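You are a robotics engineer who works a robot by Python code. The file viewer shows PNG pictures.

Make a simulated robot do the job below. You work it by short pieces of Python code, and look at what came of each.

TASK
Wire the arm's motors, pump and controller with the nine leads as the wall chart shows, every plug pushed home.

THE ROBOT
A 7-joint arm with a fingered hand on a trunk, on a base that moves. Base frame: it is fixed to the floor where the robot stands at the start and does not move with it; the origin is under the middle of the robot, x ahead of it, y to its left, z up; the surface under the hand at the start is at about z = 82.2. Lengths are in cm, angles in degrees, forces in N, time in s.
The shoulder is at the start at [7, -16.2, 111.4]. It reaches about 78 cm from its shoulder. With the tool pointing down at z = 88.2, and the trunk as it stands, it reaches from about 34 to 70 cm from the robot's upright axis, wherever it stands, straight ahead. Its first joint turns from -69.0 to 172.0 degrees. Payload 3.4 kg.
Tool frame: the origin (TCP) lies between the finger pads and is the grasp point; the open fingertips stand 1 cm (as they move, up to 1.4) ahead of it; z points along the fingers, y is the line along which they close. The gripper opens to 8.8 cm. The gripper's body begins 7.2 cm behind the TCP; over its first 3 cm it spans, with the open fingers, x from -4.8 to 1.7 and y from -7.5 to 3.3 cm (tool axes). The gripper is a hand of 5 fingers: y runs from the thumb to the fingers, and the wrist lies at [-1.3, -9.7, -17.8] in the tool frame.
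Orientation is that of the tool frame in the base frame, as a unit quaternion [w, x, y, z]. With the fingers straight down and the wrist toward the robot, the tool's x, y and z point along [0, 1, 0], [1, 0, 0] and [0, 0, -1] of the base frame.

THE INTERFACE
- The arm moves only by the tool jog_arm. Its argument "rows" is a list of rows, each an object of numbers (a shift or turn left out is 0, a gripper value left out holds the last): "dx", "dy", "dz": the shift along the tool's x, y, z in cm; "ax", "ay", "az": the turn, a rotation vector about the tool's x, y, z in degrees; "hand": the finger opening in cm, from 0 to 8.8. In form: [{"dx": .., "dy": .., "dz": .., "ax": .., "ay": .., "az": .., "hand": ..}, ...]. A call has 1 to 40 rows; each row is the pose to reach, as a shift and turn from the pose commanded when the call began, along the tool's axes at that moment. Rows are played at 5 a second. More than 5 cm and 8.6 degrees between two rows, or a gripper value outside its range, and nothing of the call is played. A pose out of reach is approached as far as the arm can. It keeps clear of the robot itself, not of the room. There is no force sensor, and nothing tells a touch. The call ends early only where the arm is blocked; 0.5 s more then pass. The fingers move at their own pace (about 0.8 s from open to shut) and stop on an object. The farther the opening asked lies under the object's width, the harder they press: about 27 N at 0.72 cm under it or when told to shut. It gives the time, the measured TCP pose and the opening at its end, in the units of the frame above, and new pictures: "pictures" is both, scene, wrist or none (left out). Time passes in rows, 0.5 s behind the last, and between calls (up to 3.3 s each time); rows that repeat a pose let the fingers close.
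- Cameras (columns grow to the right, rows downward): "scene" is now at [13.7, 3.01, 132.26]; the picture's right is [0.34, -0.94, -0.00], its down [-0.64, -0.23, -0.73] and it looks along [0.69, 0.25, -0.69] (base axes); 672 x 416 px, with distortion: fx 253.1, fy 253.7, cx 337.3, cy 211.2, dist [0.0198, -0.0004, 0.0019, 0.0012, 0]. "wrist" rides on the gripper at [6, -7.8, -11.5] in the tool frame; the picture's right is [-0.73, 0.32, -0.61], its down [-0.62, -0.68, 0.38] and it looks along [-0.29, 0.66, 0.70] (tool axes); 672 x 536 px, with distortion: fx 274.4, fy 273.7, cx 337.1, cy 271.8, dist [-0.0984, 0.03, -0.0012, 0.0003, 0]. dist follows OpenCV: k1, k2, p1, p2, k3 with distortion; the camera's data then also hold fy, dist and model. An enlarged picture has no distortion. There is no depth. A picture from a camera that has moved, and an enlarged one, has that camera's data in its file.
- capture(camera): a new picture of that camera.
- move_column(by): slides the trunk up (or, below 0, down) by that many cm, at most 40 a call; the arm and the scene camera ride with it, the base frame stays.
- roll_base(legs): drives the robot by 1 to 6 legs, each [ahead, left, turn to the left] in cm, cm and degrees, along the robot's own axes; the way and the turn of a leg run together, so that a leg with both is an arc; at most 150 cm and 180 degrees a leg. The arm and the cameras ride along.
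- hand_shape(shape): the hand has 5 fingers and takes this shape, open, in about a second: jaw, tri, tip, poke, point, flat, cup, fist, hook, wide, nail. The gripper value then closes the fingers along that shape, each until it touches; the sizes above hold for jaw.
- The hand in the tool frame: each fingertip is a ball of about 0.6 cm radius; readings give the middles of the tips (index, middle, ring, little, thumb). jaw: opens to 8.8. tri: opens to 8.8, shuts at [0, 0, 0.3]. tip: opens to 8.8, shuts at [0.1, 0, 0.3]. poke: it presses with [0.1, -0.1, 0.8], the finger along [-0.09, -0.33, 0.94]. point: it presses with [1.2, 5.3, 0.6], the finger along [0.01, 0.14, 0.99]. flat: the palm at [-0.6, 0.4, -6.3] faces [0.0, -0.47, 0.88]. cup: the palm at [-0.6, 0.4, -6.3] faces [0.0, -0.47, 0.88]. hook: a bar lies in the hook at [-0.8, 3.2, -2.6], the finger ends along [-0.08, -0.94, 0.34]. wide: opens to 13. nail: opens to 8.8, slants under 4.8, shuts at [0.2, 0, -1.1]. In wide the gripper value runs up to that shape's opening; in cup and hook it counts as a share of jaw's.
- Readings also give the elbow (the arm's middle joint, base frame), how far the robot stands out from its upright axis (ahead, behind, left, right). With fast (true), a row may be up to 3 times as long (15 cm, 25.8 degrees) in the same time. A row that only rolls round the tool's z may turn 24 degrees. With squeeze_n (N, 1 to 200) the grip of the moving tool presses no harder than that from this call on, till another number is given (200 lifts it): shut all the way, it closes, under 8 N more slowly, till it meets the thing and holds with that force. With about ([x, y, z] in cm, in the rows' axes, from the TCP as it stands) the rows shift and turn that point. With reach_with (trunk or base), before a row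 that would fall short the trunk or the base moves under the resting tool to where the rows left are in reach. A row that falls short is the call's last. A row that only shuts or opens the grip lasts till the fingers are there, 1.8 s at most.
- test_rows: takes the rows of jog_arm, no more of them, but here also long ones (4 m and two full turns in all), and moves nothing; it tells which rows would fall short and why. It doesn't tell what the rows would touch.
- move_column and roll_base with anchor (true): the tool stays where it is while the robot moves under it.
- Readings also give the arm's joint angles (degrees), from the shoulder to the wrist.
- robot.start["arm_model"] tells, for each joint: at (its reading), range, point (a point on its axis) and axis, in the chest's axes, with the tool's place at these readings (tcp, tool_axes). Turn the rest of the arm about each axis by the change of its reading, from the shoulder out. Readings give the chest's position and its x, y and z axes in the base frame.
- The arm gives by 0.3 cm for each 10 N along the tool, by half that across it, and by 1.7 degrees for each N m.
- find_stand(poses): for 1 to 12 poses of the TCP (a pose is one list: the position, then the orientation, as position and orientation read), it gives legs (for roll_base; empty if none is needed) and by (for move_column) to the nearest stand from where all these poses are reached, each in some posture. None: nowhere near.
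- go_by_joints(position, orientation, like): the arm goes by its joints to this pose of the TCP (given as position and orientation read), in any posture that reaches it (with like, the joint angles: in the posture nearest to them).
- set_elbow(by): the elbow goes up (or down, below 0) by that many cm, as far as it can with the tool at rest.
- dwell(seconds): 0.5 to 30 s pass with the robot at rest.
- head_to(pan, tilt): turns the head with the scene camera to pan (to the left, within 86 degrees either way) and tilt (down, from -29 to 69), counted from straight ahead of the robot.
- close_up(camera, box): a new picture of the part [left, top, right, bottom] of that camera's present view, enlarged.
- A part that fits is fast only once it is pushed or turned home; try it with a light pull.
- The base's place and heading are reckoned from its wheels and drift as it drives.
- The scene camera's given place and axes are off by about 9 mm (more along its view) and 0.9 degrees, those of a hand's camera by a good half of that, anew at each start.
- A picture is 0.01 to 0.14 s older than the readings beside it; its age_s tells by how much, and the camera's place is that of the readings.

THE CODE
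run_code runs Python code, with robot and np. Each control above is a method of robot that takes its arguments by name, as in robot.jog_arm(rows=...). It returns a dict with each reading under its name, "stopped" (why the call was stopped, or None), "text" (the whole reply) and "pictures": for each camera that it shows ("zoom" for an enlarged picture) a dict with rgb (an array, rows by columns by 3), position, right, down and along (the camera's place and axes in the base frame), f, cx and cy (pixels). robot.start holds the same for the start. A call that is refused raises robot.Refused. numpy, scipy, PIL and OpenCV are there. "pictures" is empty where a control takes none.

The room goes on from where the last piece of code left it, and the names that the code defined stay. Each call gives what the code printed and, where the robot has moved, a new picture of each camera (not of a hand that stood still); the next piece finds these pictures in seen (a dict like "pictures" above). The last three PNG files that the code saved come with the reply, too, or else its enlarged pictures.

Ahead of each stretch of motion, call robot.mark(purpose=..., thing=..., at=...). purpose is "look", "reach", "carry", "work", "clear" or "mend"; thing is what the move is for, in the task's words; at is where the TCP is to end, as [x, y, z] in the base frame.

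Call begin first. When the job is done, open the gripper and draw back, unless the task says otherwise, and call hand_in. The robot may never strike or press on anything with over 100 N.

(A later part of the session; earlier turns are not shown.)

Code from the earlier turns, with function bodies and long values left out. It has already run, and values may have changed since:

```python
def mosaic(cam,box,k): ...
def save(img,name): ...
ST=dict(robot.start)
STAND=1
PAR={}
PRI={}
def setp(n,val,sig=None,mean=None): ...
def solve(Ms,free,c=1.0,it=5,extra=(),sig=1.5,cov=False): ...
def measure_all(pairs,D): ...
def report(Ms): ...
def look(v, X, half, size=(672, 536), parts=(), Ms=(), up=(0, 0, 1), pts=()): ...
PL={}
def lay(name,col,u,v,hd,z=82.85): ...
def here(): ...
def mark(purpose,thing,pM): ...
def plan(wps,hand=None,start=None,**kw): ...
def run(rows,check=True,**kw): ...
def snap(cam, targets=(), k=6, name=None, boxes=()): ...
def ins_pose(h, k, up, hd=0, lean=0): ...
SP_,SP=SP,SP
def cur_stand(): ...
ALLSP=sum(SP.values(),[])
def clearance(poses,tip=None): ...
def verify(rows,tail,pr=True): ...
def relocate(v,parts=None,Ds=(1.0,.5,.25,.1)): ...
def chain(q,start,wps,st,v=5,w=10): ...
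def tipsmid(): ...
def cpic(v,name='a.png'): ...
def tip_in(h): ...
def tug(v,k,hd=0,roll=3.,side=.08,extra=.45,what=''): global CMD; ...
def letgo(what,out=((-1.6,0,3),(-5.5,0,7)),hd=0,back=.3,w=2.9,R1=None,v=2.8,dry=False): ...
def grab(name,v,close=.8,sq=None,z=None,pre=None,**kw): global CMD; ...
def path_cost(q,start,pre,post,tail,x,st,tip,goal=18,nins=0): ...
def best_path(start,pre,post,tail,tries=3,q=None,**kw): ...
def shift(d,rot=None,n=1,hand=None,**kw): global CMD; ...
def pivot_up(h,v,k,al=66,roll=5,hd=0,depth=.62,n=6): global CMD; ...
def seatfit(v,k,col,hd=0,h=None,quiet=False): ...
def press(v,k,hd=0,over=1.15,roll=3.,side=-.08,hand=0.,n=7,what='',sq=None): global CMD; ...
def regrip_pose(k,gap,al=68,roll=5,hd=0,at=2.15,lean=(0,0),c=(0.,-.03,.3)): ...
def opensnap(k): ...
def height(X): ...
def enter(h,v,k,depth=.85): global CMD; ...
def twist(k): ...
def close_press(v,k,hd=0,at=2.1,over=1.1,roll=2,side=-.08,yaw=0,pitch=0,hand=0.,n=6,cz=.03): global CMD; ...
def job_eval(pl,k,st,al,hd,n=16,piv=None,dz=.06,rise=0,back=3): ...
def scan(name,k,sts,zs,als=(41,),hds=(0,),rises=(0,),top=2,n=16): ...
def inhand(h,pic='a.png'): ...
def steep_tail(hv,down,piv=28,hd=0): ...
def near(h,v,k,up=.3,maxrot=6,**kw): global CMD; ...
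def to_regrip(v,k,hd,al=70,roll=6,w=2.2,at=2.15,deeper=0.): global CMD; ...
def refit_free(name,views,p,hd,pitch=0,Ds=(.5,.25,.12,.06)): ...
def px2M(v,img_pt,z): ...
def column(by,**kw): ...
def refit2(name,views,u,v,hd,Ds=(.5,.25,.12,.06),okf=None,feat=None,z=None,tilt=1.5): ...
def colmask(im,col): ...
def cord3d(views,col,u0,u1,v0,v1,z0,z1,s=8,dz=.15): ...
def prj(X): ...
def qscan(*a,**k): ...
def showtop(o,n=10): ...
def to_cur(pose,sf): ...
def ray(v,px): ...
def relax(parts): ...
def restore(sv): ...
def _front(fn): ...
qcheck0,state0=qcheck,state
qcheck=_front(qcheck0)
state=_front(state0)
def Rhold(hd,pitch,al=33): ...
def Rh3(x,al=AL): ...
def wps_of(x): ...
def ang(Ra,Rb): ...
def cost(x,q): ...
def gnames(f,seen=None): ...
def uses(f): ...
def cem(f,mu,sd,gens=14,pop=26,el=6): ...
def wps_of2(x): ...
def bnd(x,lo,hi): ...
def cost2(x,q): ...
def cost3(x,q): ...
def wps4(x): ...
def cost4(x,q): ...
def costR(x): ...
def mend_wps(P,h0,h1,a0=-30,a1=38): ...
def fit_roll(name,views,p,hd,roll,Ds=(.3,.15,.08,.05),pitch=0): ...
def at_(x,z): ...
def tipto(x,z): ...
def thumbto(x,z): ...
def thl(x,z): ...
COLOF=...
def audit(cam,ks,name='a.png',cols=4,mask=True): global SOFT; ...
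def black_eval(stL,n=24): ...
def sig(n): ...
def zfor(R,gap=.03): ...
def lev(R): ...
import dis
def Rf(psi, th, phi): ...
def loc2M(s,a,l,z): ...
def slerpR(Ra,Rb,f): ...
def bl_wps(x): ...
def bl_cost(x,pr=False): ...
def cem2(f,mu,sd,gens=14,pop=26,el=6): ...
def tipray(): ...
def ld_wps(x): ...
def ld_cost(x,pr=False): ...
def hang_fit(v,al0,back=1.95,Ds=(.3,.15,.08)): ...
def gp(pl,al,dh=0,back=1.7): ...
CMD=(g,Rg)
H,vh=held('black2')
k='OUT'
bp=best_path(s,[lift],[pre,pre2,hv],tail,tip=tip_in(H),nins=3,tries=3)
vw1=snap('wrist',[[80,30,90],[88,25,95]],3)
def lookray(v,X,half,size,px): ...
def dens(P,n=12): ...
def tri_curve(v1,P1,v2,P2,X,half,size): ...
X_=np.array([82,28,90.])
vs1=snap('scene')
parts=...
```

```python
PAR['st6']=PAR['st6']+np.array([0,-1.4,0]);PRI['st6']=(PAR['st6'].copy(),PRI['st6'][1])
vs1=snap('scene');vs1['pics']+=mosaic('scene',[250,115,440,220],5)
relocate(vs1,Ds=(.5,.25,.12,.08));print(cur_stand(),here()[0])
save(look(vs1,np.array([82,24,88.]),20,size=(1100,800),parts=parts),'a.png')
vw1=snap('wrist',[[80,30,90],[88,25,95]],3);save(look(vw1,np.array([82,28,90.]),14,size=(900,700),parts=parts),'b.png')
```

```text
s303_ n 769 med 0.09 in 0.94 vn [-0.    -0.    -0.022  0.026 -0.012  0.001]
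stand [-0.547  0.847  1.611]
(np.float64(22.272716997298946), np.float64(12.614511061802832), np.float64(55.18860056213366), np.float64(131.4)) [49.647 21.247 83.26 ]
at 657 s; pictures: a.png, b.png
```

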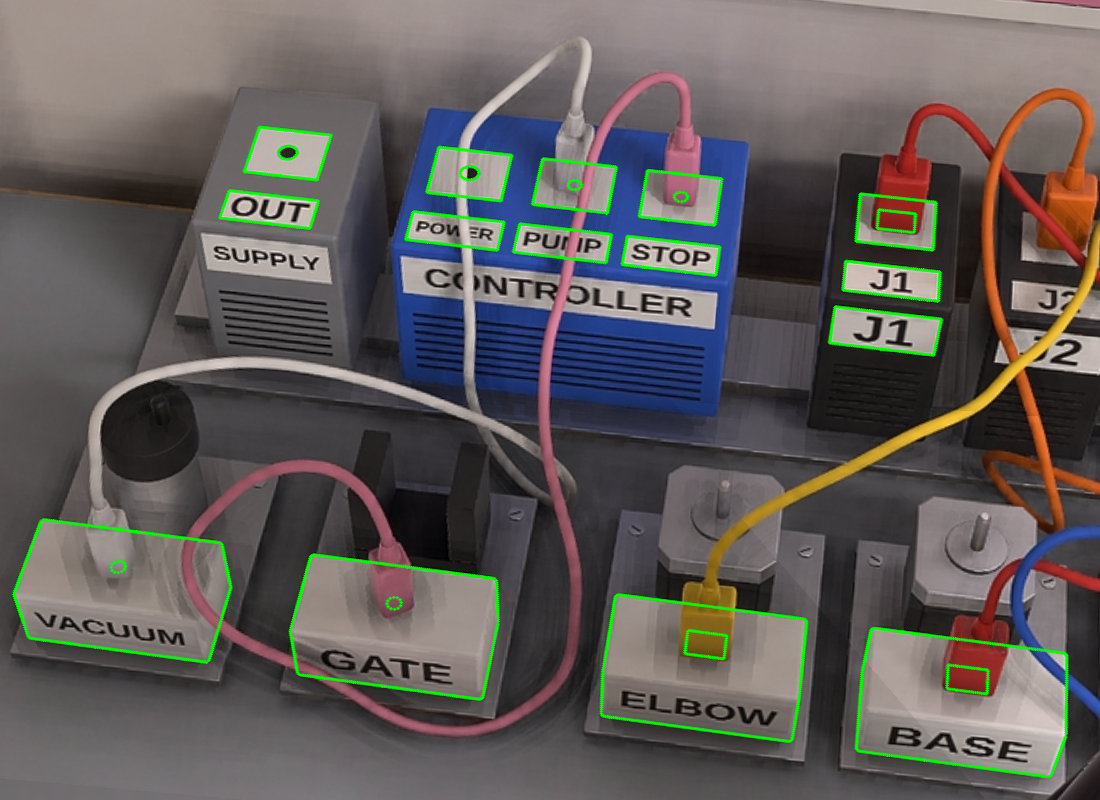

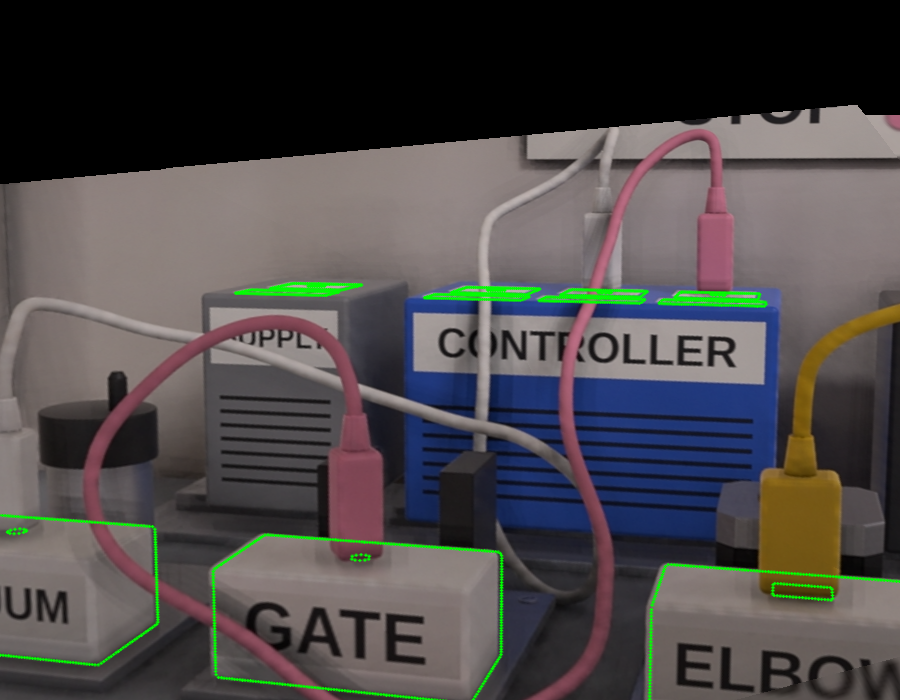

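```python
def lookray(v,X,half,size,px):
    o,_=ray(v,(336,208));z=X-o;D=np.linalg.norm(z);z/=D;x=np.cross(z,[0,0,1.]);x/=np.linalg.norm(x);y=np.cross(z,x)
    px=np.atleast_2d(np.array(px,float));s_=half/(size[0]/2)
    d=z*D+((px[:,0]-size[0]/2)*s_)[:,None]*x+((px[:,1]-size[1]/2)*s_)[:,None]*y
    return o,d/np.linalg.norm(d,axis=1)[:,None]
def tri_curve(A,P1,B_,P2):
    o1,d1=lookray(*A,P1);o2,d2=lookray(*B_,dens(P2));out=[]
    for a in d1:
        n=np.cross(a,d2);nn=np.linalg.norm(n,axis=1);dist=abs((o2-o1)@n.T)/nn;j=dist.argmin()
        t=np.cross(o2-o1,d2[j])@n[j]/nn[j]**2;out.append(np.r_[o1+a*t,dist[j]])
    return np.array(out)
A_=(vw1,np.array([82,28,90.]),14,(900,700));B_s=(vs1,np.array([82,24,88.]),20,(1100,800))
print(ray(vw1,(336,208))[0],ray(vs1,(336,208))[0])
WH=tri_curve(A_,[(598,148),(570,175),(530,198),(497,213),(487,235),(486,280),(484,350),(482,420)],B_s,[(580,42),(545,60),(505,88),(478,112),(465,140),(465,200),(470,280),(470,380),(478,420)])
print(WH.round(1))
PKc=tri_curve(A_,[(700,135),(660,155),(628,190),(610,245),(590,310),(570,360),(568,420),(585,480),(607,560)],B_s,[(672,76),(635,88),(603,125),(587,180),(570,250),(552,330),(545,420),(555,500),(572,580),(570,660)])
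print(PKc.round(1))
W2=tri_curve(A_,[(35,303),(110,320),(200,345),(300,372),(400,408),(500,430)],B_s,[(97,420),(120,392),(180,372),(260,362),(350,378),(450,410),(520,440)]);print(W2.round(1))
P2=tri_curve(A_,[(345,365),(280,320),(200,342),(120,405),(92,480)],B_s,[(385,520),(360,485),(310,465),(250,477),(205,520),(187,570),(200,612)]);print(P2.round(1))
```

```text
[42.583 17.435 95.97 ] [ 32.468  17.069 149.93 ]
[[91.5 24.9 96.3  0.1]
 [91.5 25.9 95.3  0.1]
 [90.7 27.3 94.4  0. ]
 [88.6 28.  94.   0. ]
 [81.3 26.7 93.6  0. ]
 [81.7 26.8 92.2  0. ]
 [79.7 26.4 90.4  0. ]
 [82.8 27.2 87.7  0.1]]
[[90.1 21.1 96.7  0. ]
 [89.4 22.4 96.   0. ]
 [87.5 23.3 94.8  0. ]
 [85.9 23.6 93.1  0. ]
 [68.  21.4 93.   0. ]
 [78.6 23.6 90.4  0. ]
 [80.9 24.1 88.2  0. ]
 [76.9 22.9 87.4  0. ]
 [98.6 25.3 78.5  0. ]]
[[75.9 38.7 91.8  0. ]
 [78.3 37.7 91.1  0.1]
 [80.2 35.6 90.1  0. ]
 [81.2 32.7 89.2  0.1]
 [81.3 29.4 88.2  0. ]
 [80.7 26.1 87.8  0.1]]
[[74.5 28.8 90.6  0. ]
 [75.1 30.8 91.7  0. ]
 [74.9 33.1 91.   0. ]
 [73.5 34.7 89.5  0. ]
 [72.6 35.1 87.7  0. ]]
at 657 s; pictures: none, as the robot has not moved
```

```python
cs=cur_stand();s=here();q=np.array(ST['joint angles'],float);old=bp[4]
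def mk(HD):
    hv=ins_pose(H,k,1.6,HD,lean=1);tail=steep_tail(hv,4.1,30,HD)
    wp=[(s[0]+[1.5,0,3.5],s[1]),(old[1][0]+[0,-1,1.5],old[1][1]),(old[2][0]+[0,0,1],old[2][1]),(hv[0]+[-3,0,11],hv[1]),(hv[0]+[-.5,0,3],hv[1]),hv]
    return wp,hv,tail
for HD in (-10,-5,0,4,8,14):
    wp,hv,tail=mk(HD);Q,qq,ix,ps=chain(q,s,wp+list(tail),cs,v=3,w=5)
    print(HD,qq[:ix[5]].min().round(),qq[ix[5:]].round(),Q[ix[5]].round(),Q[-1].round(),clearance(ps[3:ix[4]],tip_in(H)).min().round(1))
print(len(tail),[ (t_[0].round(1),round(ang(t_[1],hv[1]))) for t_ in tail])
```

```text
-10 15.0 [37. 39. 46. 45. 50. 47. 49. 47. 46.] [ 39.  57. -65.  83.  -7. -44.  28.] [ 56.  70. -78.  92.  37. -29.  20.] 2.8
-5 15.0 [43. 45. 46. 50. 50. 34. 35. 44. 44.] [ 38.  59. -64.  83.  -8. -38.  27.] [ 65.  71. -91.  91.  43. -22.  16.] 2.8
0 15.0 [47. 50. 45. 50. 48. 18. 20. 20. 28.] [ 37.  61. -63.  83.  -8. -31.  26.] [  86.   71. -119.   90.   44.  -11.   19.] 2.8
4 15.0 [47. 50. 44. 50. 40. 17. 19. 14. 11.] [ 36.  62. -62.  82.  -9. -26.  25.] [  98.   68. -136.   88.   34.   -3.   31.] 2.8
8 15.0 [47. 50. 50. 49. 35. 19. 22. 15.  5.] [ 35.  63. -61.  81.  -9. -20.  23.] [ 101.   67. -142.   86.   20.    3.   44.] 2.8
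14 15.0 [46. 50. 50. 49. 35. 26. 29. 21.  9.] [ 33.  63. -59.  79.  -7. -12.  18.] [  98.   68. -138.   83.    1.   11.   58.] 2.8
8 [(array([89.4, 35.2, 93.3]), 0), (array([89.4, 35.2, 93.3]), 8), (array([89.4, 35.2, 93.3]), 15), (array([89.4, 35.2, 93.3]), 23), (array([89.4, 35.2, 93.3]), 31), (array([89.4, 35.2, 92. ]), 31), (array([87.9, 34.9, 96. ]), 31), (array([84.6, 34. , 99.5]), 31)]
at 657 s; pictures: none, as the robot has not moved
```

```python
HD=-5;wp,hv,tail=mk(HD)
rows=plan(wp,start=CMD if False else None,v=3.0,w=7);print(len(rows));verify(rows,tail,pr=False)
mark('carry','black lead plug to SUPPLY OUT',hv[0])
r=run(rows);CMD=hv
v=qcheck(H,k);cpic(v)
```

```text
24
end [ 38.  59. -64.  83.  -8. -38.  27.] margin 15.0 max step 5.0
every row is in reach
t 663.2 M [89.486 35.165 95.7  ] w 1.2 q [37.6, 59.8, -63.6, 84.1, -7.6, -38.0, 27.3] chest z 131.29 tips [0.08, 0.88, 0.14] [-0.01, -0.92, 0.07]
w305_ n 97 med 0.28 in 0.97 vn [ 0.047  0.005  0.017 -0.015  0.082 -0.026]
good 52 of 74 alpha 31.1 fingers at [-1.87  0.01  0.36] w 1.2
tip - OUT [-0.057 -0.098  1.52 ] lean (tip towards u,v) deg [-5.   0.7] twist -5.8
at 664 s; pictures: scene, wrist, a.png
```

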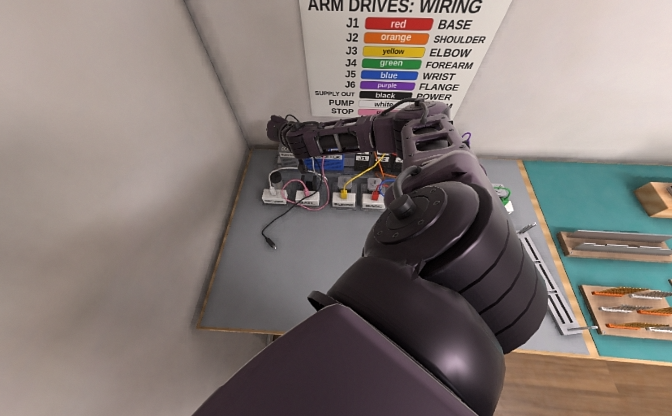

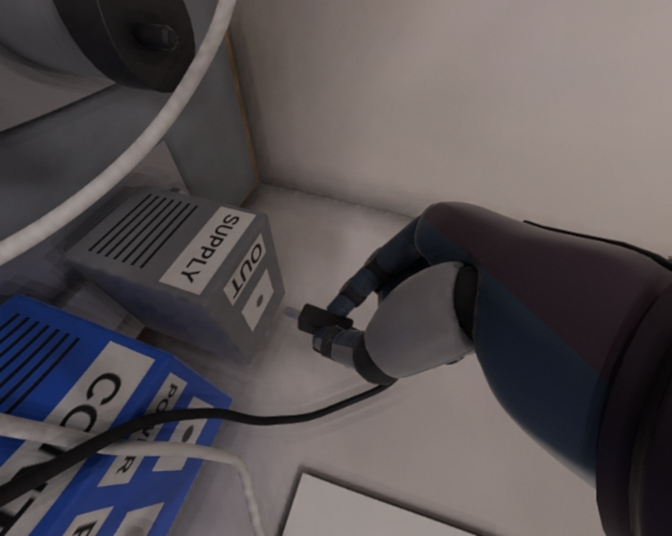

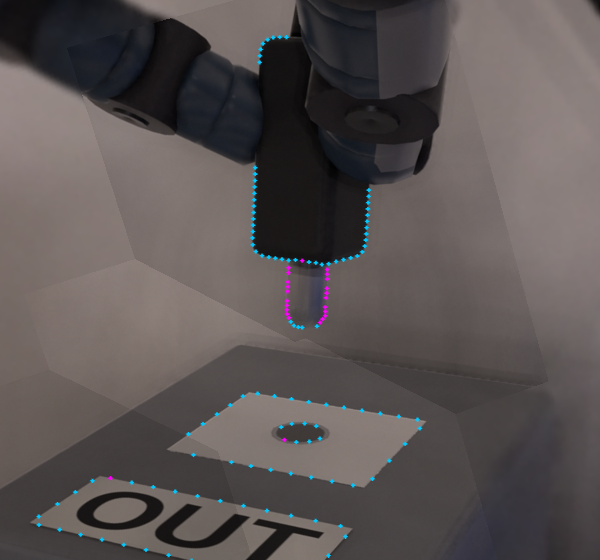

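```python
setp('d_black',PAR['d_black'],[.01,.01,.01,.3,.2,.2])
for D in (.12,.06):
    Ms=measure_all([(v,H.body),(v,H.tip)],D);sd,_,_=solve(Ms,['d_black',H.pn],c=1.5,it=4,cov=True)
print(PAR['d_black'],sd['d_black']);report(Ms)
save(look(v,here()[0]+[0,0,-2.5],2.2,size=(700,700),parts=[H.body,H.tip]+SP['OUT']),'a.png')
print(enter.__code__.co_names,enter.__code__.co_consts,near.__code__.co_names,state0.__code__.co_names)
```

```text
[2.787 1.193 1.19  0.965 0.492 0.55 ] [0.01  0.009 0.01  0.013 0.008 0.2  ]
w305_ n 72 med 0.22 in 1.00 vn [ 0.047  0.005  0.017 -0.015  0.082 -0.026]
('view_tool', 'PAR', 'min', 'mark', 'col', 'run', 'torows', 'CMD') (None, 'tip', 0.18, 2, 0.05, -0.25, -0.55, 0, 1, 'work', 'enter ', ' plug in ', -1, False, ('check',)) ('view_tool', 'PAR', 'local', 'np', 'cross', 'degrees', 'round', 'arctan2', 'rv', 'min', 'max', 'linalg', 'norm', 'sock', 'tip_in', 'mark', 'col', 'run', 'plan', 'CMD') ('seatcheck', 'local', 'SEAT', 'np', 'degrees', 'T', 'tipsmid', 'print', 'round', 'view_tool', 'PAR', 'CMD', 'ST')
at 664 s; pictures: a.png
```

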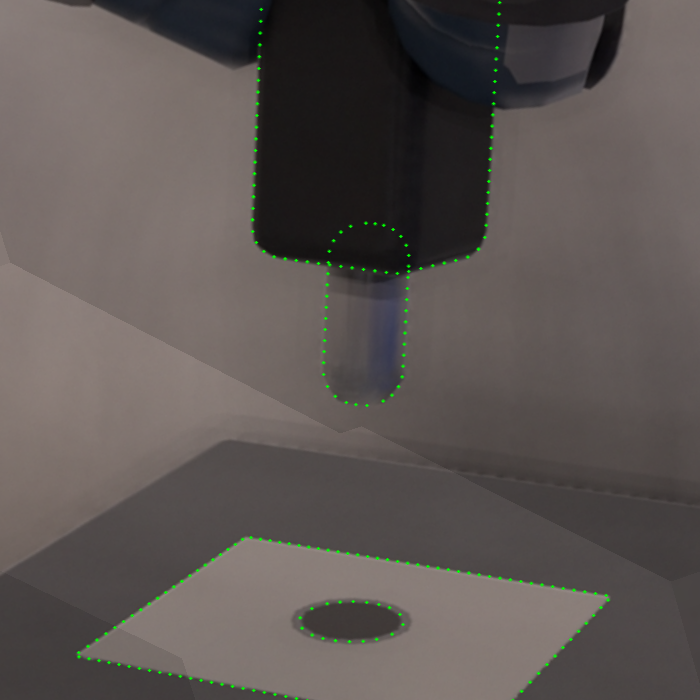

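```python
setp('d_black',[2.787,1.193,1.19,.965,.492,.492],[.01]*6)
v=qcheck(H,k)
near(H,v,k,up=.35,maxrot=4.5);v=qcheck(H,k);cpic(v)
```

```text
w306_ n 95 med 0.23 in 0.96 vn [ 0.046  0.005  0.013 -0.014  0.083 -0.021]
good 74 of 74 alpha 30.4 fingers at [-1.86 -0.01  0.34] w 1.2
tip - OUT [-0.101 -0.115  1.533] lean (tip towards u,v) deg [-5.6  0.5] twist -5.0
t 664.6 M [89.395 35.341 94.36 ] w 1.21 q [34.4, 56.9, -62.1, 82.0, -17.2, -39.7, 31.0] chest z 131.29 tips [0.08, 0.88, 0.14] [0.07, -0.85, 0.16]
w307_ n 60 med 0.39 in 0.97 vn [-0.048  0.023 -0.019 -0.038  0.057  0.007]
good 70 of 71 alpha 29.6 fingers at [-1.8  -0.03  0.34] w 1.21
tip - OUT [-0.054 -0.008  0.265] lean (tip towards u,v) deg [-2.  -0.2] twist -5.4
at 665 s; pictures: scene, wrist, a.png
```

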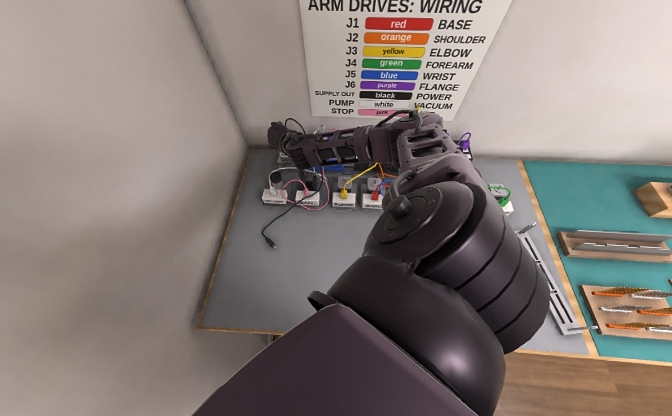

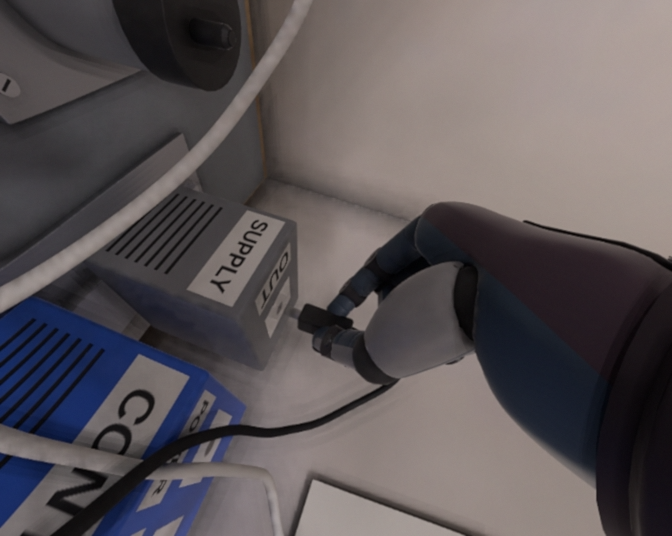

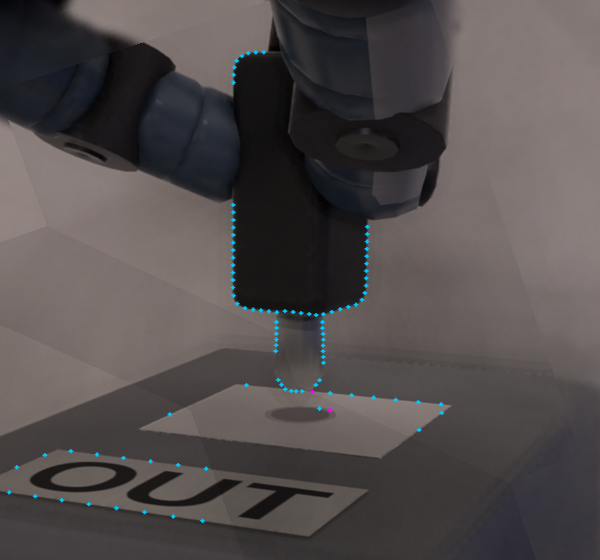

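```python
enter(H,v,k,.82);v=state(H,k,HD)
```

```text
t 666.1 M [89.436 35.339 93.42 ] w 1.2 q [33.6, 55.6, -61.5, 79.5, -19.4, -38.4, 32.3] chest z 131.29 tips [0.08, 0.88, 0.14] [-0.14, -0.95, 0.05]
w308_ n 64 med 0.35 in 0.97 vn [ 0.023  0.024  0.041 -0.089  0.112  0.01 ]
OUT: gap 0.546 off [0.027 0.006] lean [-2.5 -0.7] points 43
fingers at [-1.79  0.04  0.35] defl [-0.01 -0.01  0.27] w 1.2 [0.08, 0.88, 0.14] [-0.14, -0.95, 0.05]
at 666 s; pictures: scene, wrist, a.png
```

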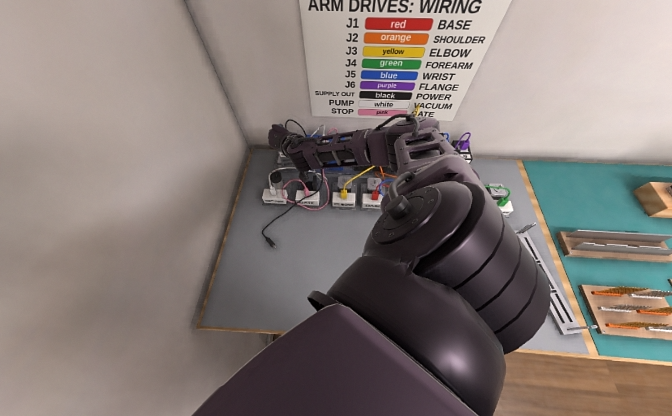

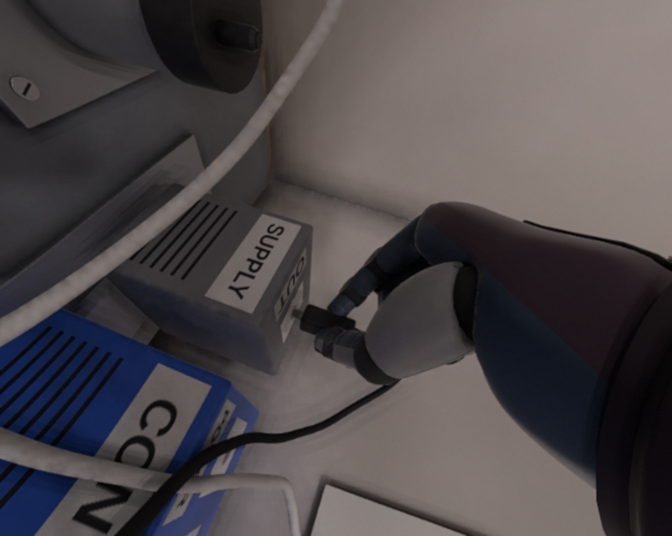

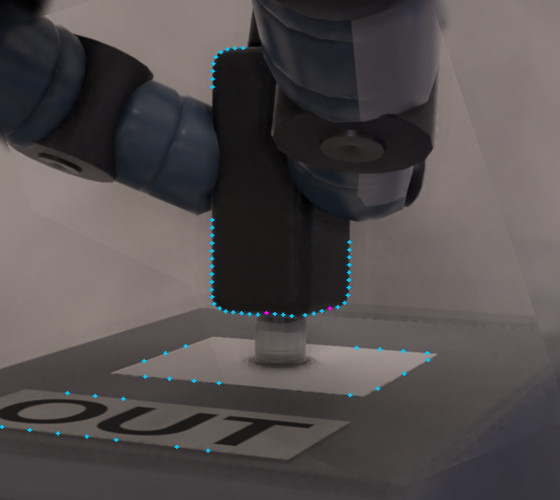

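```python
mark('work','black plug in SUPPLY OUT',CMD[0]+[-.08,0,-.5])
shift([-.08,-.02,-.5],n=2);v=state(H,k,HD)
```

```text
t 666.8 M [89.181 35.493 93.38 ] w 1.21 q [33.2, 55.1, -61.3, 79.0, -20.3, -38.2, 32.9] chest z 131.26 tips [0.08, 0.88, 0.14] [-0.12, -0.9, 0.09]
w309_ n 55 med 0.37 in 0.85 vn [ 0.045 -0.062 -0.07  -0.024  0.104  0.019]
OUT: gap 0.423 off [0.001 0.055] lean [ 0.7 -2.8] points 42
fingers at [-1.67  0.03  0.35] defl [-0.07  0.1   0.54] w 1.21 [0.08, 0.88, 0.14] [-0.12, -0.9, 0.09]
at 667 s; pictures: scene, wrist, a.png
```

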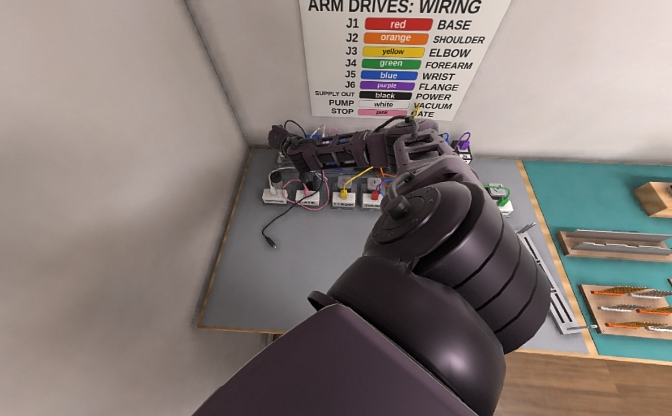

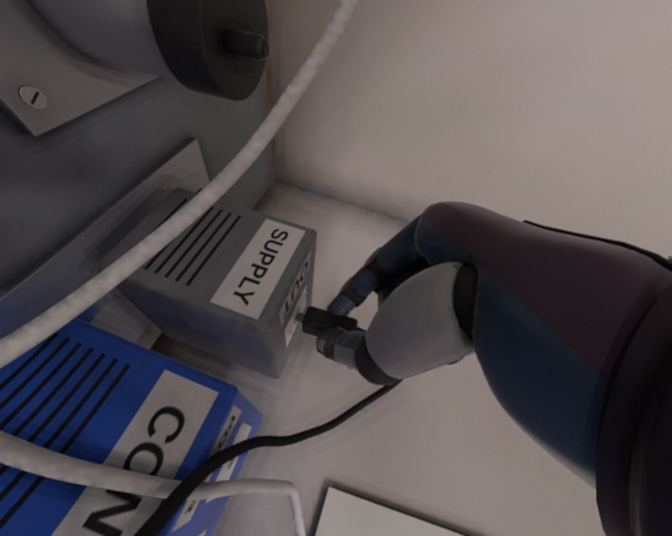

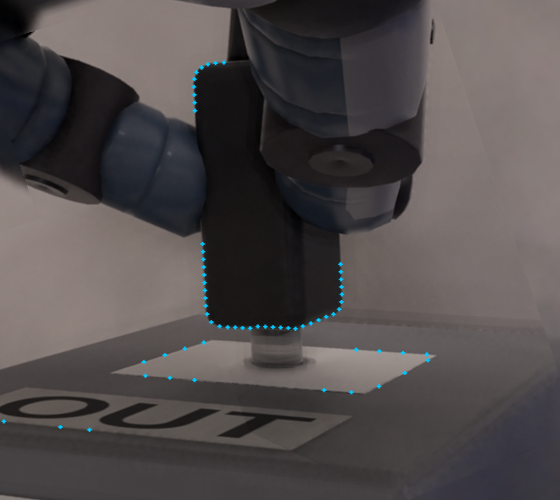

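```python
shift([.03,-.2,-.45],n=2);v=state(H,k,HD)
```

```text
t 667.7 M [89.217 35.377 92.87 ] w 1.12 q [32.6, 54.7, -61.0, 78.3, -21.3, -37.8, 33.7] chest z 131.24 tips [0.08, 0.97, 0.34] [-0.28, -0.81, 0.07]
w310_ n 47 med 0.59 in 0.72 vn [ 0.017 -0.051  0.01  -0.031  0.033 -0.011]
OUT: gap 0.202 off [-0.021  0.021] lean [ 1.1 -0.1] points 35
fingers at [-1.4   0.    0.21] defl [-0.11  0.13  0.47] w 1.12 [0.08, 0.97, 0.34] [-0.28, -0.81, 0.07]
at 668 s; pictures: scene, wrist, a.png
```

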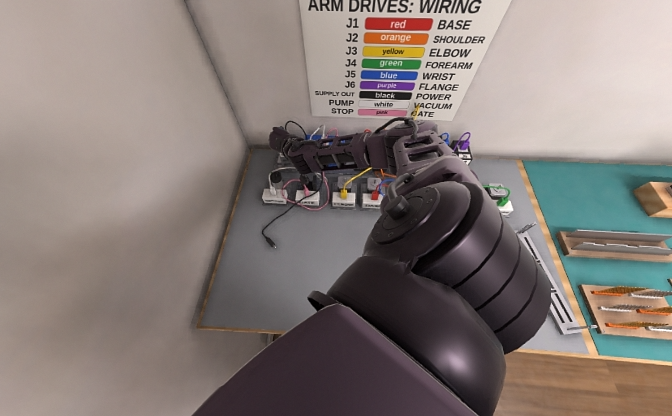

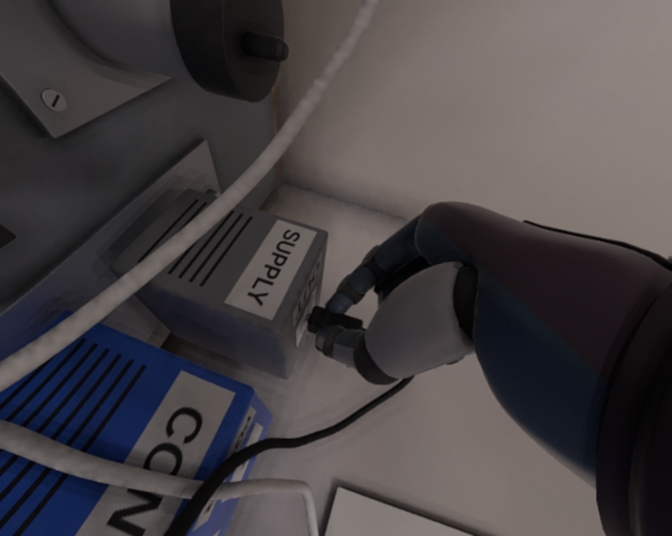

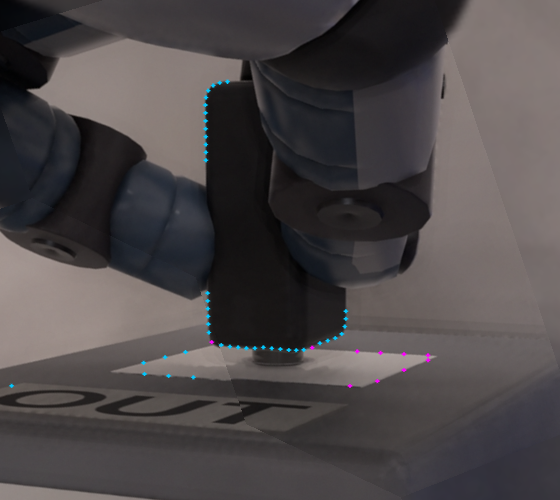

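```python
for f in (to_regrip,close_press,tug,letgo):
    print(f.__name__,' '.join(str(i.argval) if i.opname.startswith(('LOAD','STORE')) else (i.argrepr if i.opname=='BINARY_OP' else '') for i in dis.get_instructions(f)).replace('  ',' ')[:1500]);print()
print(twist(k))
```

```text
to_regrip  CMD s view_tool PAR v  ('t', 'R') deeper  max 0.47 v gap deeper 0.5 * -  v gap gap regrip_pose ('k', 'gap') ('al', 'roll') ('hd', 'at') v lean 0.5 * tg max 0 ('t', 's') 0 - 2  u s 0 0 0 ('u', 'v') gap gap - - + s 1  p1 smooth ('p1', 'tg') 1.2 7.5 ('v', 'w') mv deeper  s 0 0 0 deeper 0.6 * - s 1  s 0 0 0 deeper - s 1  ('p1', 'p1')  u 0.3  ('p1', 'p1')  p1 first torows first mv + s None len first 1 - * w + None len mv * + rows test torows ('mv', 'tg') 0  (0, 0, 1.9) - tg 1  + s  r every r  None r  mark work shift grip to the top of the SEAT k col  plug in k  tg 0  run rows 22 ('squeeze_n',)  tg CMD 

close_press  view_tool PAR v s SEAT k local  ('P', 'RP') v fing f Rz np radians hd  Z tipsmid c rv 0 0 yaw  rv Z None None 1  pitch * @ s 1 @ R s 0 s 1 c @ + R c @ - RP np array at f 0 - f 1  f 2  cz +  @ + R a np r_ np radians v lean  ('at', 'v') gap + 0.4 + * 0  fix v gap over + tot np linalg norm fix 0.1  a a a 0 fix + a 1   a a ps None hand None len ps 2 - * + hs np hypot ('yaw', 'pitch') 4  interp s a 0.6  ps + ps None hs + hs np arange 1 n 1 + n /  q np clip q tot * v gap 0.5 - - 1.1 / 0 1 g ps append a 0 fix + Z 0 side g * tot q * @ + rv Z None None 0  roll * g * a 1 @  hs append None   mark work press SEAT k col  plug home in k  ps -1 0  run torows ps s hs 200 ('squeeze_n',)  ps -1 CMD 

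tug  Rz np radians hd  Z view_tool PAR v 0 CMD 0 - 2 d max 0 d 1.2 * extra + up (0.4, 0.8, 1) f   f CMD 0 Z 0 ('side', 'f') * ('up', 'f') * @ + rv Z None None 0  roll * f * CMD 1 @   ps f mark work light pull on what  plug in k  ps -1 0  run torows ps CMD False ('check',)  ps -1 CMD   f 

letgo  CMD ('t', 'R') t 0 0 back - t1 Rz np radians hd  Z len out n enumerate out  i o    ('i', 'o') ('t1', 'Z') np array o float @ + R1 i 0  R interp ('t', 'R') ('t', 'R1') ('i', 'n') 1 - / 1    wps i o smooth ('t1', 'R')  wps + v 7 ('v', 'w') mv ('t1', 'R') ('t1', 'R')  mv + ps torows ps CMD None w None len mv * + rows sim ST joint angles ps cur_stand  Q E er print margin margins Q min round Q -1 round test rows  dry  mark clear what ps -1 0  run rows    o i 

-3.340814183320943
at 668 s; pictures: none, as the robot has not moved
```

```python
hd=-4
to_regrip(v,k,hd,w=2.2,deeper=0);v=state(H,k,hd,v=opensnap(k))
```

```text
t 671.9 M [89.551 35.271 93.84 ] w 2.18 q [89.2, 53.4, -146.5, 64.3, 64.1, 11.3, 21.1] chest z 131.4 tips [-0.01, 1.67, 0.28] [-0.18, -1.82, 0.18]
w311_ n 103 med 0.62 in 0.80 vn [-0.005 -0.013  0.014  0.024  0.045 -0.029]
OUT: gap 0.117 off [0.102 0.045] lean [-2.1  0.5] points 45
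fingers at [-2.29  0.13  0.18] defl [ 0.   -0.01 -0.04] w 2.18 [-0.01, 1.67, 0.28] [-0.18, -1.82, 0.18]
at 672 s; pictures: scene, wrist, a.png
```

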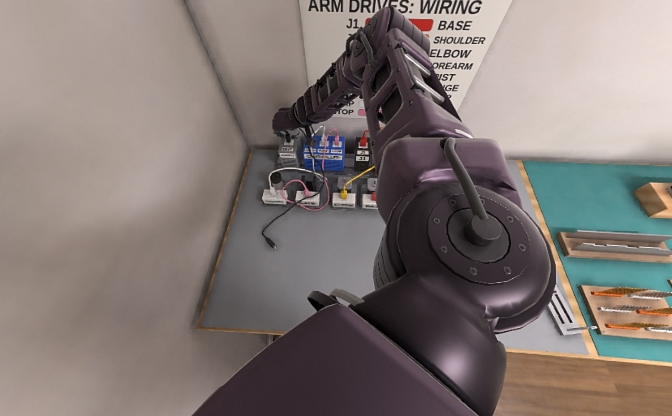

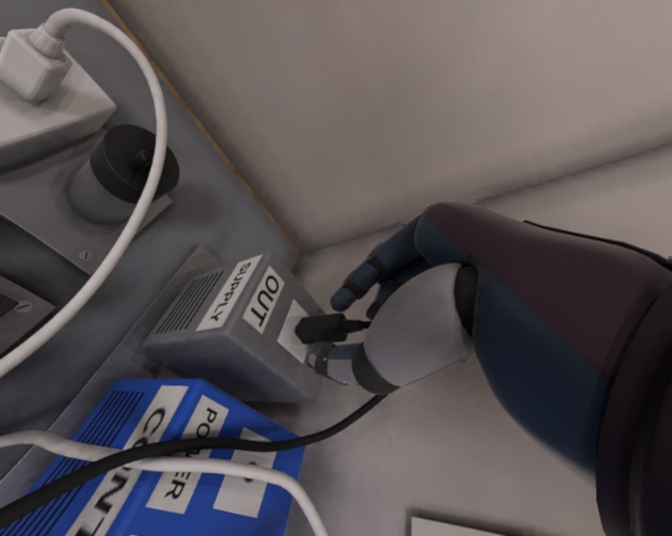

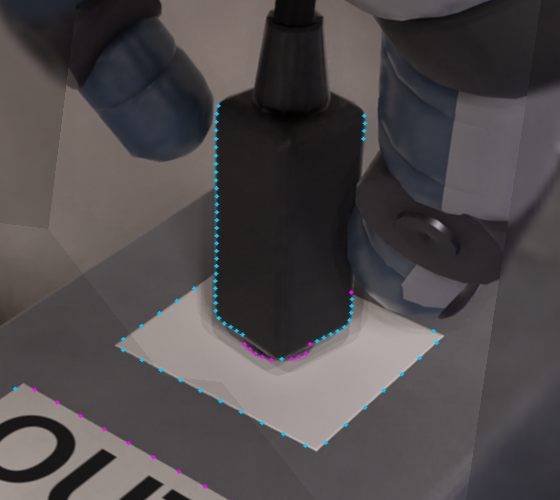

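```python
close_press(v,k,hd,at=2.15,over=1.25,side=-.1,cz=-.02,pitch=4,n=5);v=state(H,k,hd)
```

```text
t 674.3 M [89.316 35.324 93.08 ] w 0.32 q [80.4, 55.1, -133.4, 57.6, 32.0, 14.9, 50.3] chest z 131.5 tips [0.17, 0.76, 0.42] [-0.49, -0.85, 0.15]
w312_ n 108 med 0.70 in 0.73 vn [ 0.063 -0.009  0.046 -0.009 -0.018 -0.015]
OUT: gap -0.088 off [0.028 0.025] lean [-1.5 -0.4] points 26
fingers at [-1.77  0.05  0.2 ] defl [-0.3  -0.    0.82] w 0.32 [0.17, 0.76, 0.42] [-0.49, -0.85, 0.15]
at 674 s; pictures: scene, wrist, a.png
```

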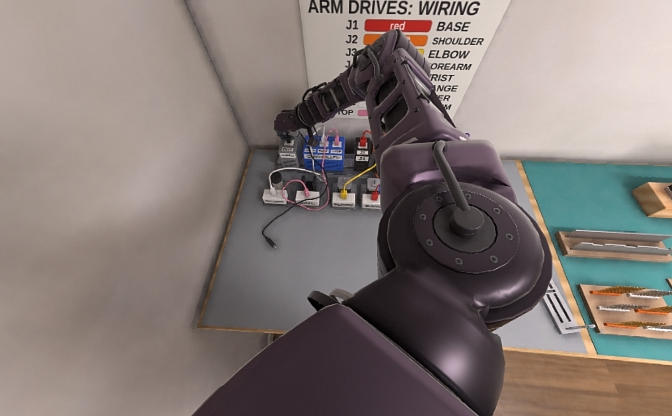

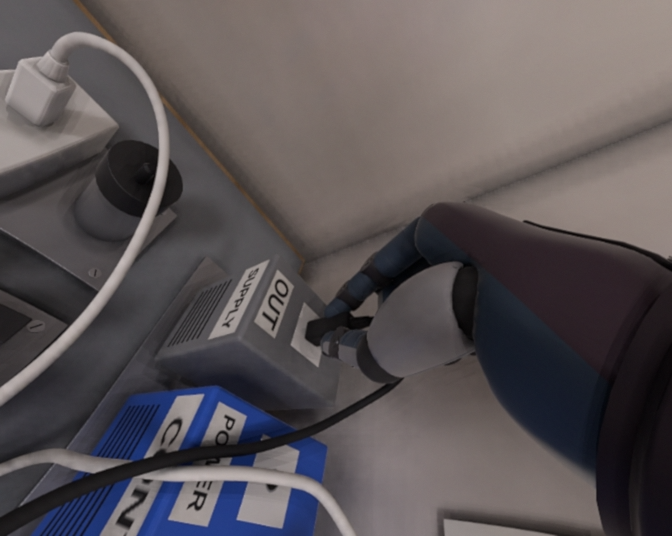

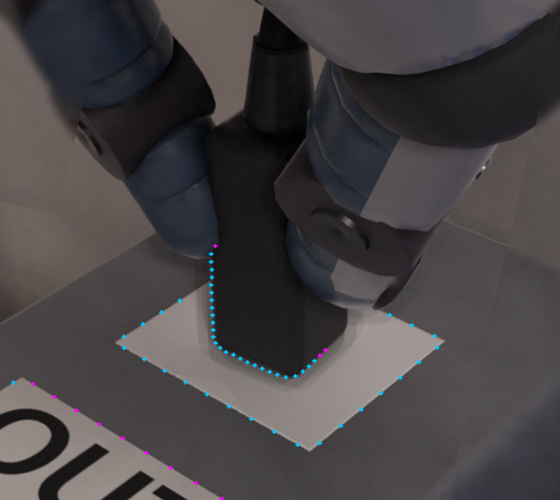

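```python
tug(v,k,hd,roll=2,side=.1,extra=.38,what='black');v=state(H,k,hd);print(twist(k))
```

```text
t 675.3 M [89.449 35.345 93.4  ] w 0.28 q [84.1, 54.6, -137.3, 59.3, 25.1, 13.4, 58.6] chest z 131.48 tips [0.17, 0.76, 0.42] [-0.35, -0.84, 0.19]
w313_ n 110 med 0.67 in 0.77 vn [ 0.038  0.004 -0.011  0.002 -0.003  0.027]
OUT: gap -0.050 off [0.035 0.033] lean [-1.3  0.8] points 34
fingers at [-1.91 -0.02  0.15] defl [-0.19 -0.07 -0.33] w 0.28 [0.17, 0.76, 0.42] [-0.35, -0.84, 0.19]
6.533694930497114
at 675 s; pictures: scene, wrist, a.png
```

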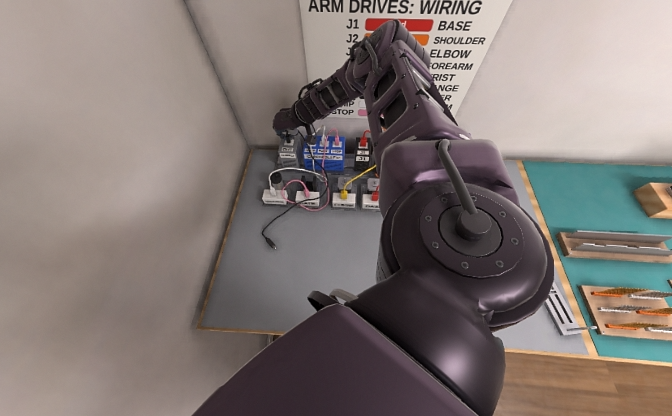

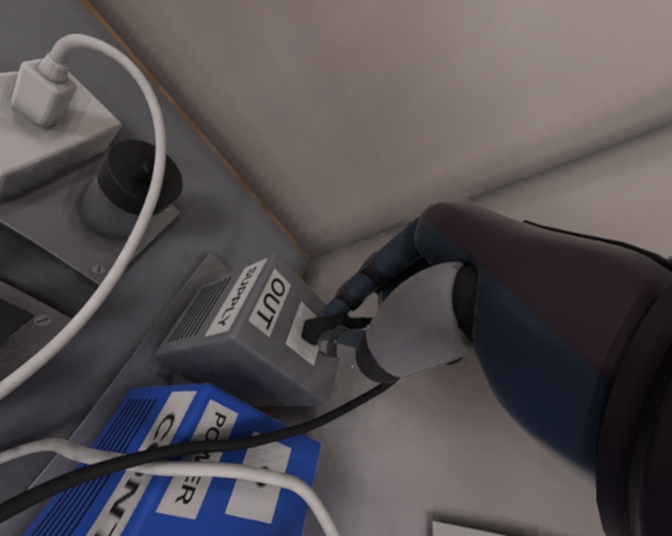

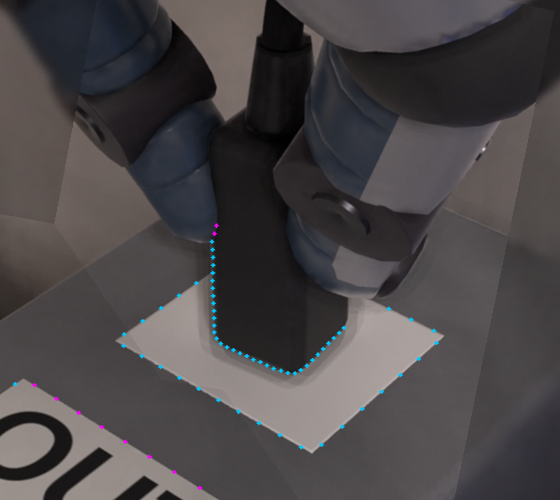

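```python
letgo('black plug in SUPPLY OUT',out=((-.6,0,2.5),(-2.5,0,5.5),(-7,0,8)),hd=hd,w=2.4)
vA=snap('wrist',[[89.8,28.3,93],[89.8,35.3,93],[82,28,90]],3);vB=snap('scene');vB['pics']+=mosaic('scene',[240,110,380,270],4)
save(look(vA,np.array([87,29,93.]),10,size=(900,700)),'a.png');save(look(vB,np.array([76,30,88.]),22,size=(1000,1000)),'b.png')
```

```text
margin -7.0 [ 113.   62. -154.   93.   22.   -5.   62.] every row is in reach
t 680.9 M [ 82.734  36.039 101.34 ] w 2.29 q [39.1, 69.2, -50.3, 92.4, -113.7, 36.7, 167.1] chest z 131.37 tips [-0.05, 1.8, 0.41] [0.04, -1.93, 0.33]
at 681 s; pictures: scene, wrist, a.png, b.png
```

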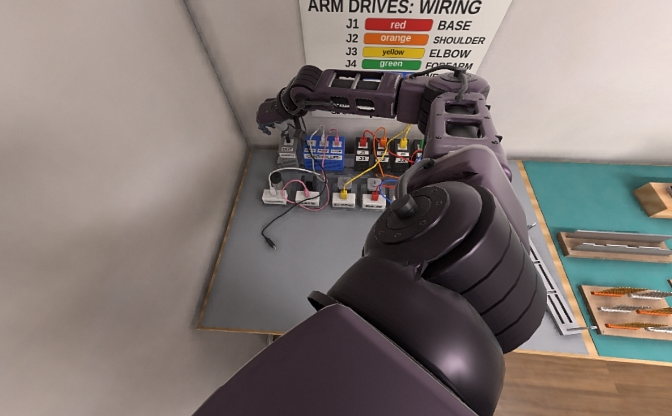

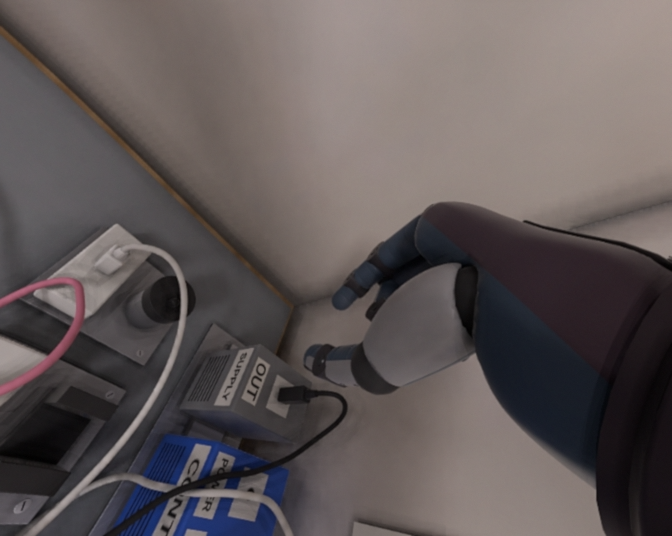

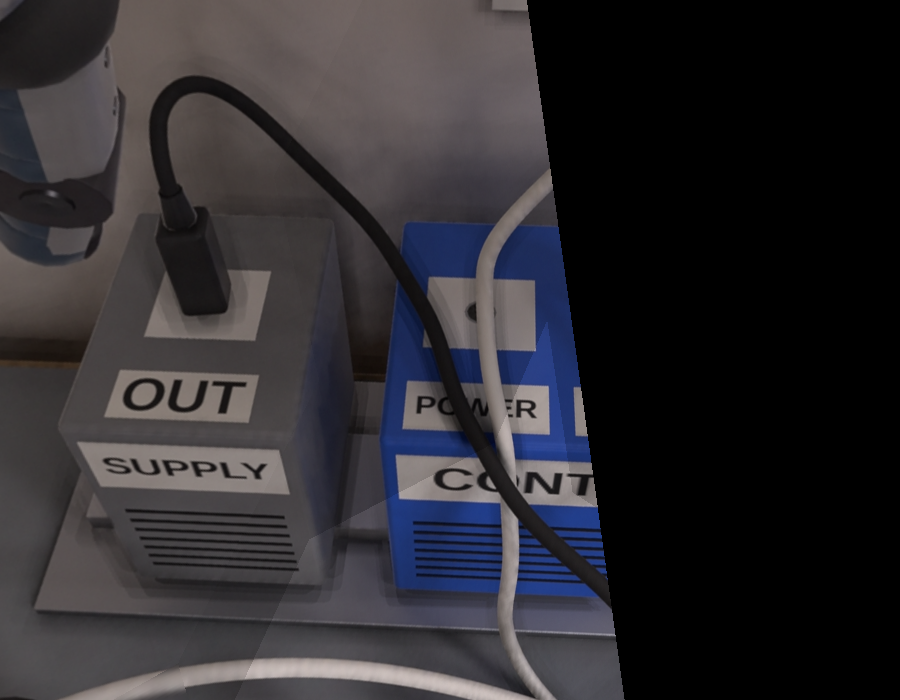

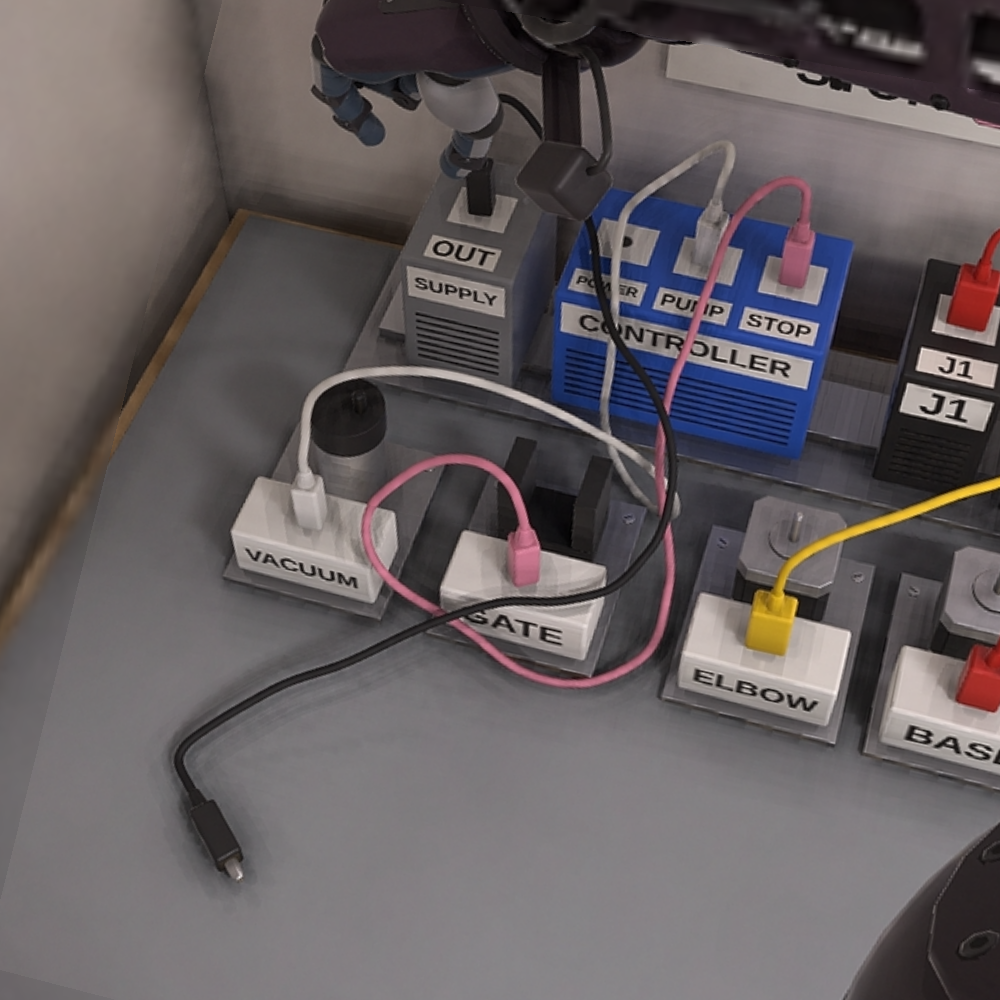

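```python
o,d=lookray(vB,np.array([76,30,88.]),22,(1000,1000),[(228,858),(203,805)]);pts=[o+dd*(83.0-o[2])/dd[2] for dd in d];print(pts)
dv=pts[0]-pts[1];hd0=np.degrees(np.arctan2(dv[1],dv[0]));print(hd0)
vs=snap('scene',[pts[0]],6)
a=lay('black1','black',pts[0][0],pts[0][1],hd0,82.81)
Ms=refit2('black1',[vs],pts[0][0],pts[0][1],hd0,Ds=(.2,.1,.06));a=PL['black1']
save(look(vs,pts[0],4,parts=a.parts,Ms=Ms),'a.png')
COLOF['OUT']='black';COLOF['POWER']='black'
audit('wrist',['OUT','VACUUM'],name='b.png',cols=2)
```

```text
[array([58.733, 36.616, 83.   ]), array([60.678, 38.522, 83.   ])]
-135.5821289337832
black1 at [58.582 36.145 82.802] heading -132.1 pitch 0.4 roll 3.5 n 78 med 0.59 in 0.92 [0.03 0.03 0.03 1.25 1.28 0.69]
w317_ n 58 med 0.49 in 1.00 vn [-0.014 -0.06   0.067 -0.009 -0.026 -0.038]
== OUT gap 0.013 centred 0.050 off [0.03 0.03] lean [-0.1 -2.1] dist 26 elev 46 n 68
w318_ n 40 med 0.28 in 0.95 vn [-0.019  0.004 -0.025  0.001  0.003 -0.017]
== VACUUM gap 0.004 centred 0.150 off [0.   0.06] lean [-0.  6.] dist 26 elev 67 n 55
at 681 s; pictures: a.png, b.png
```

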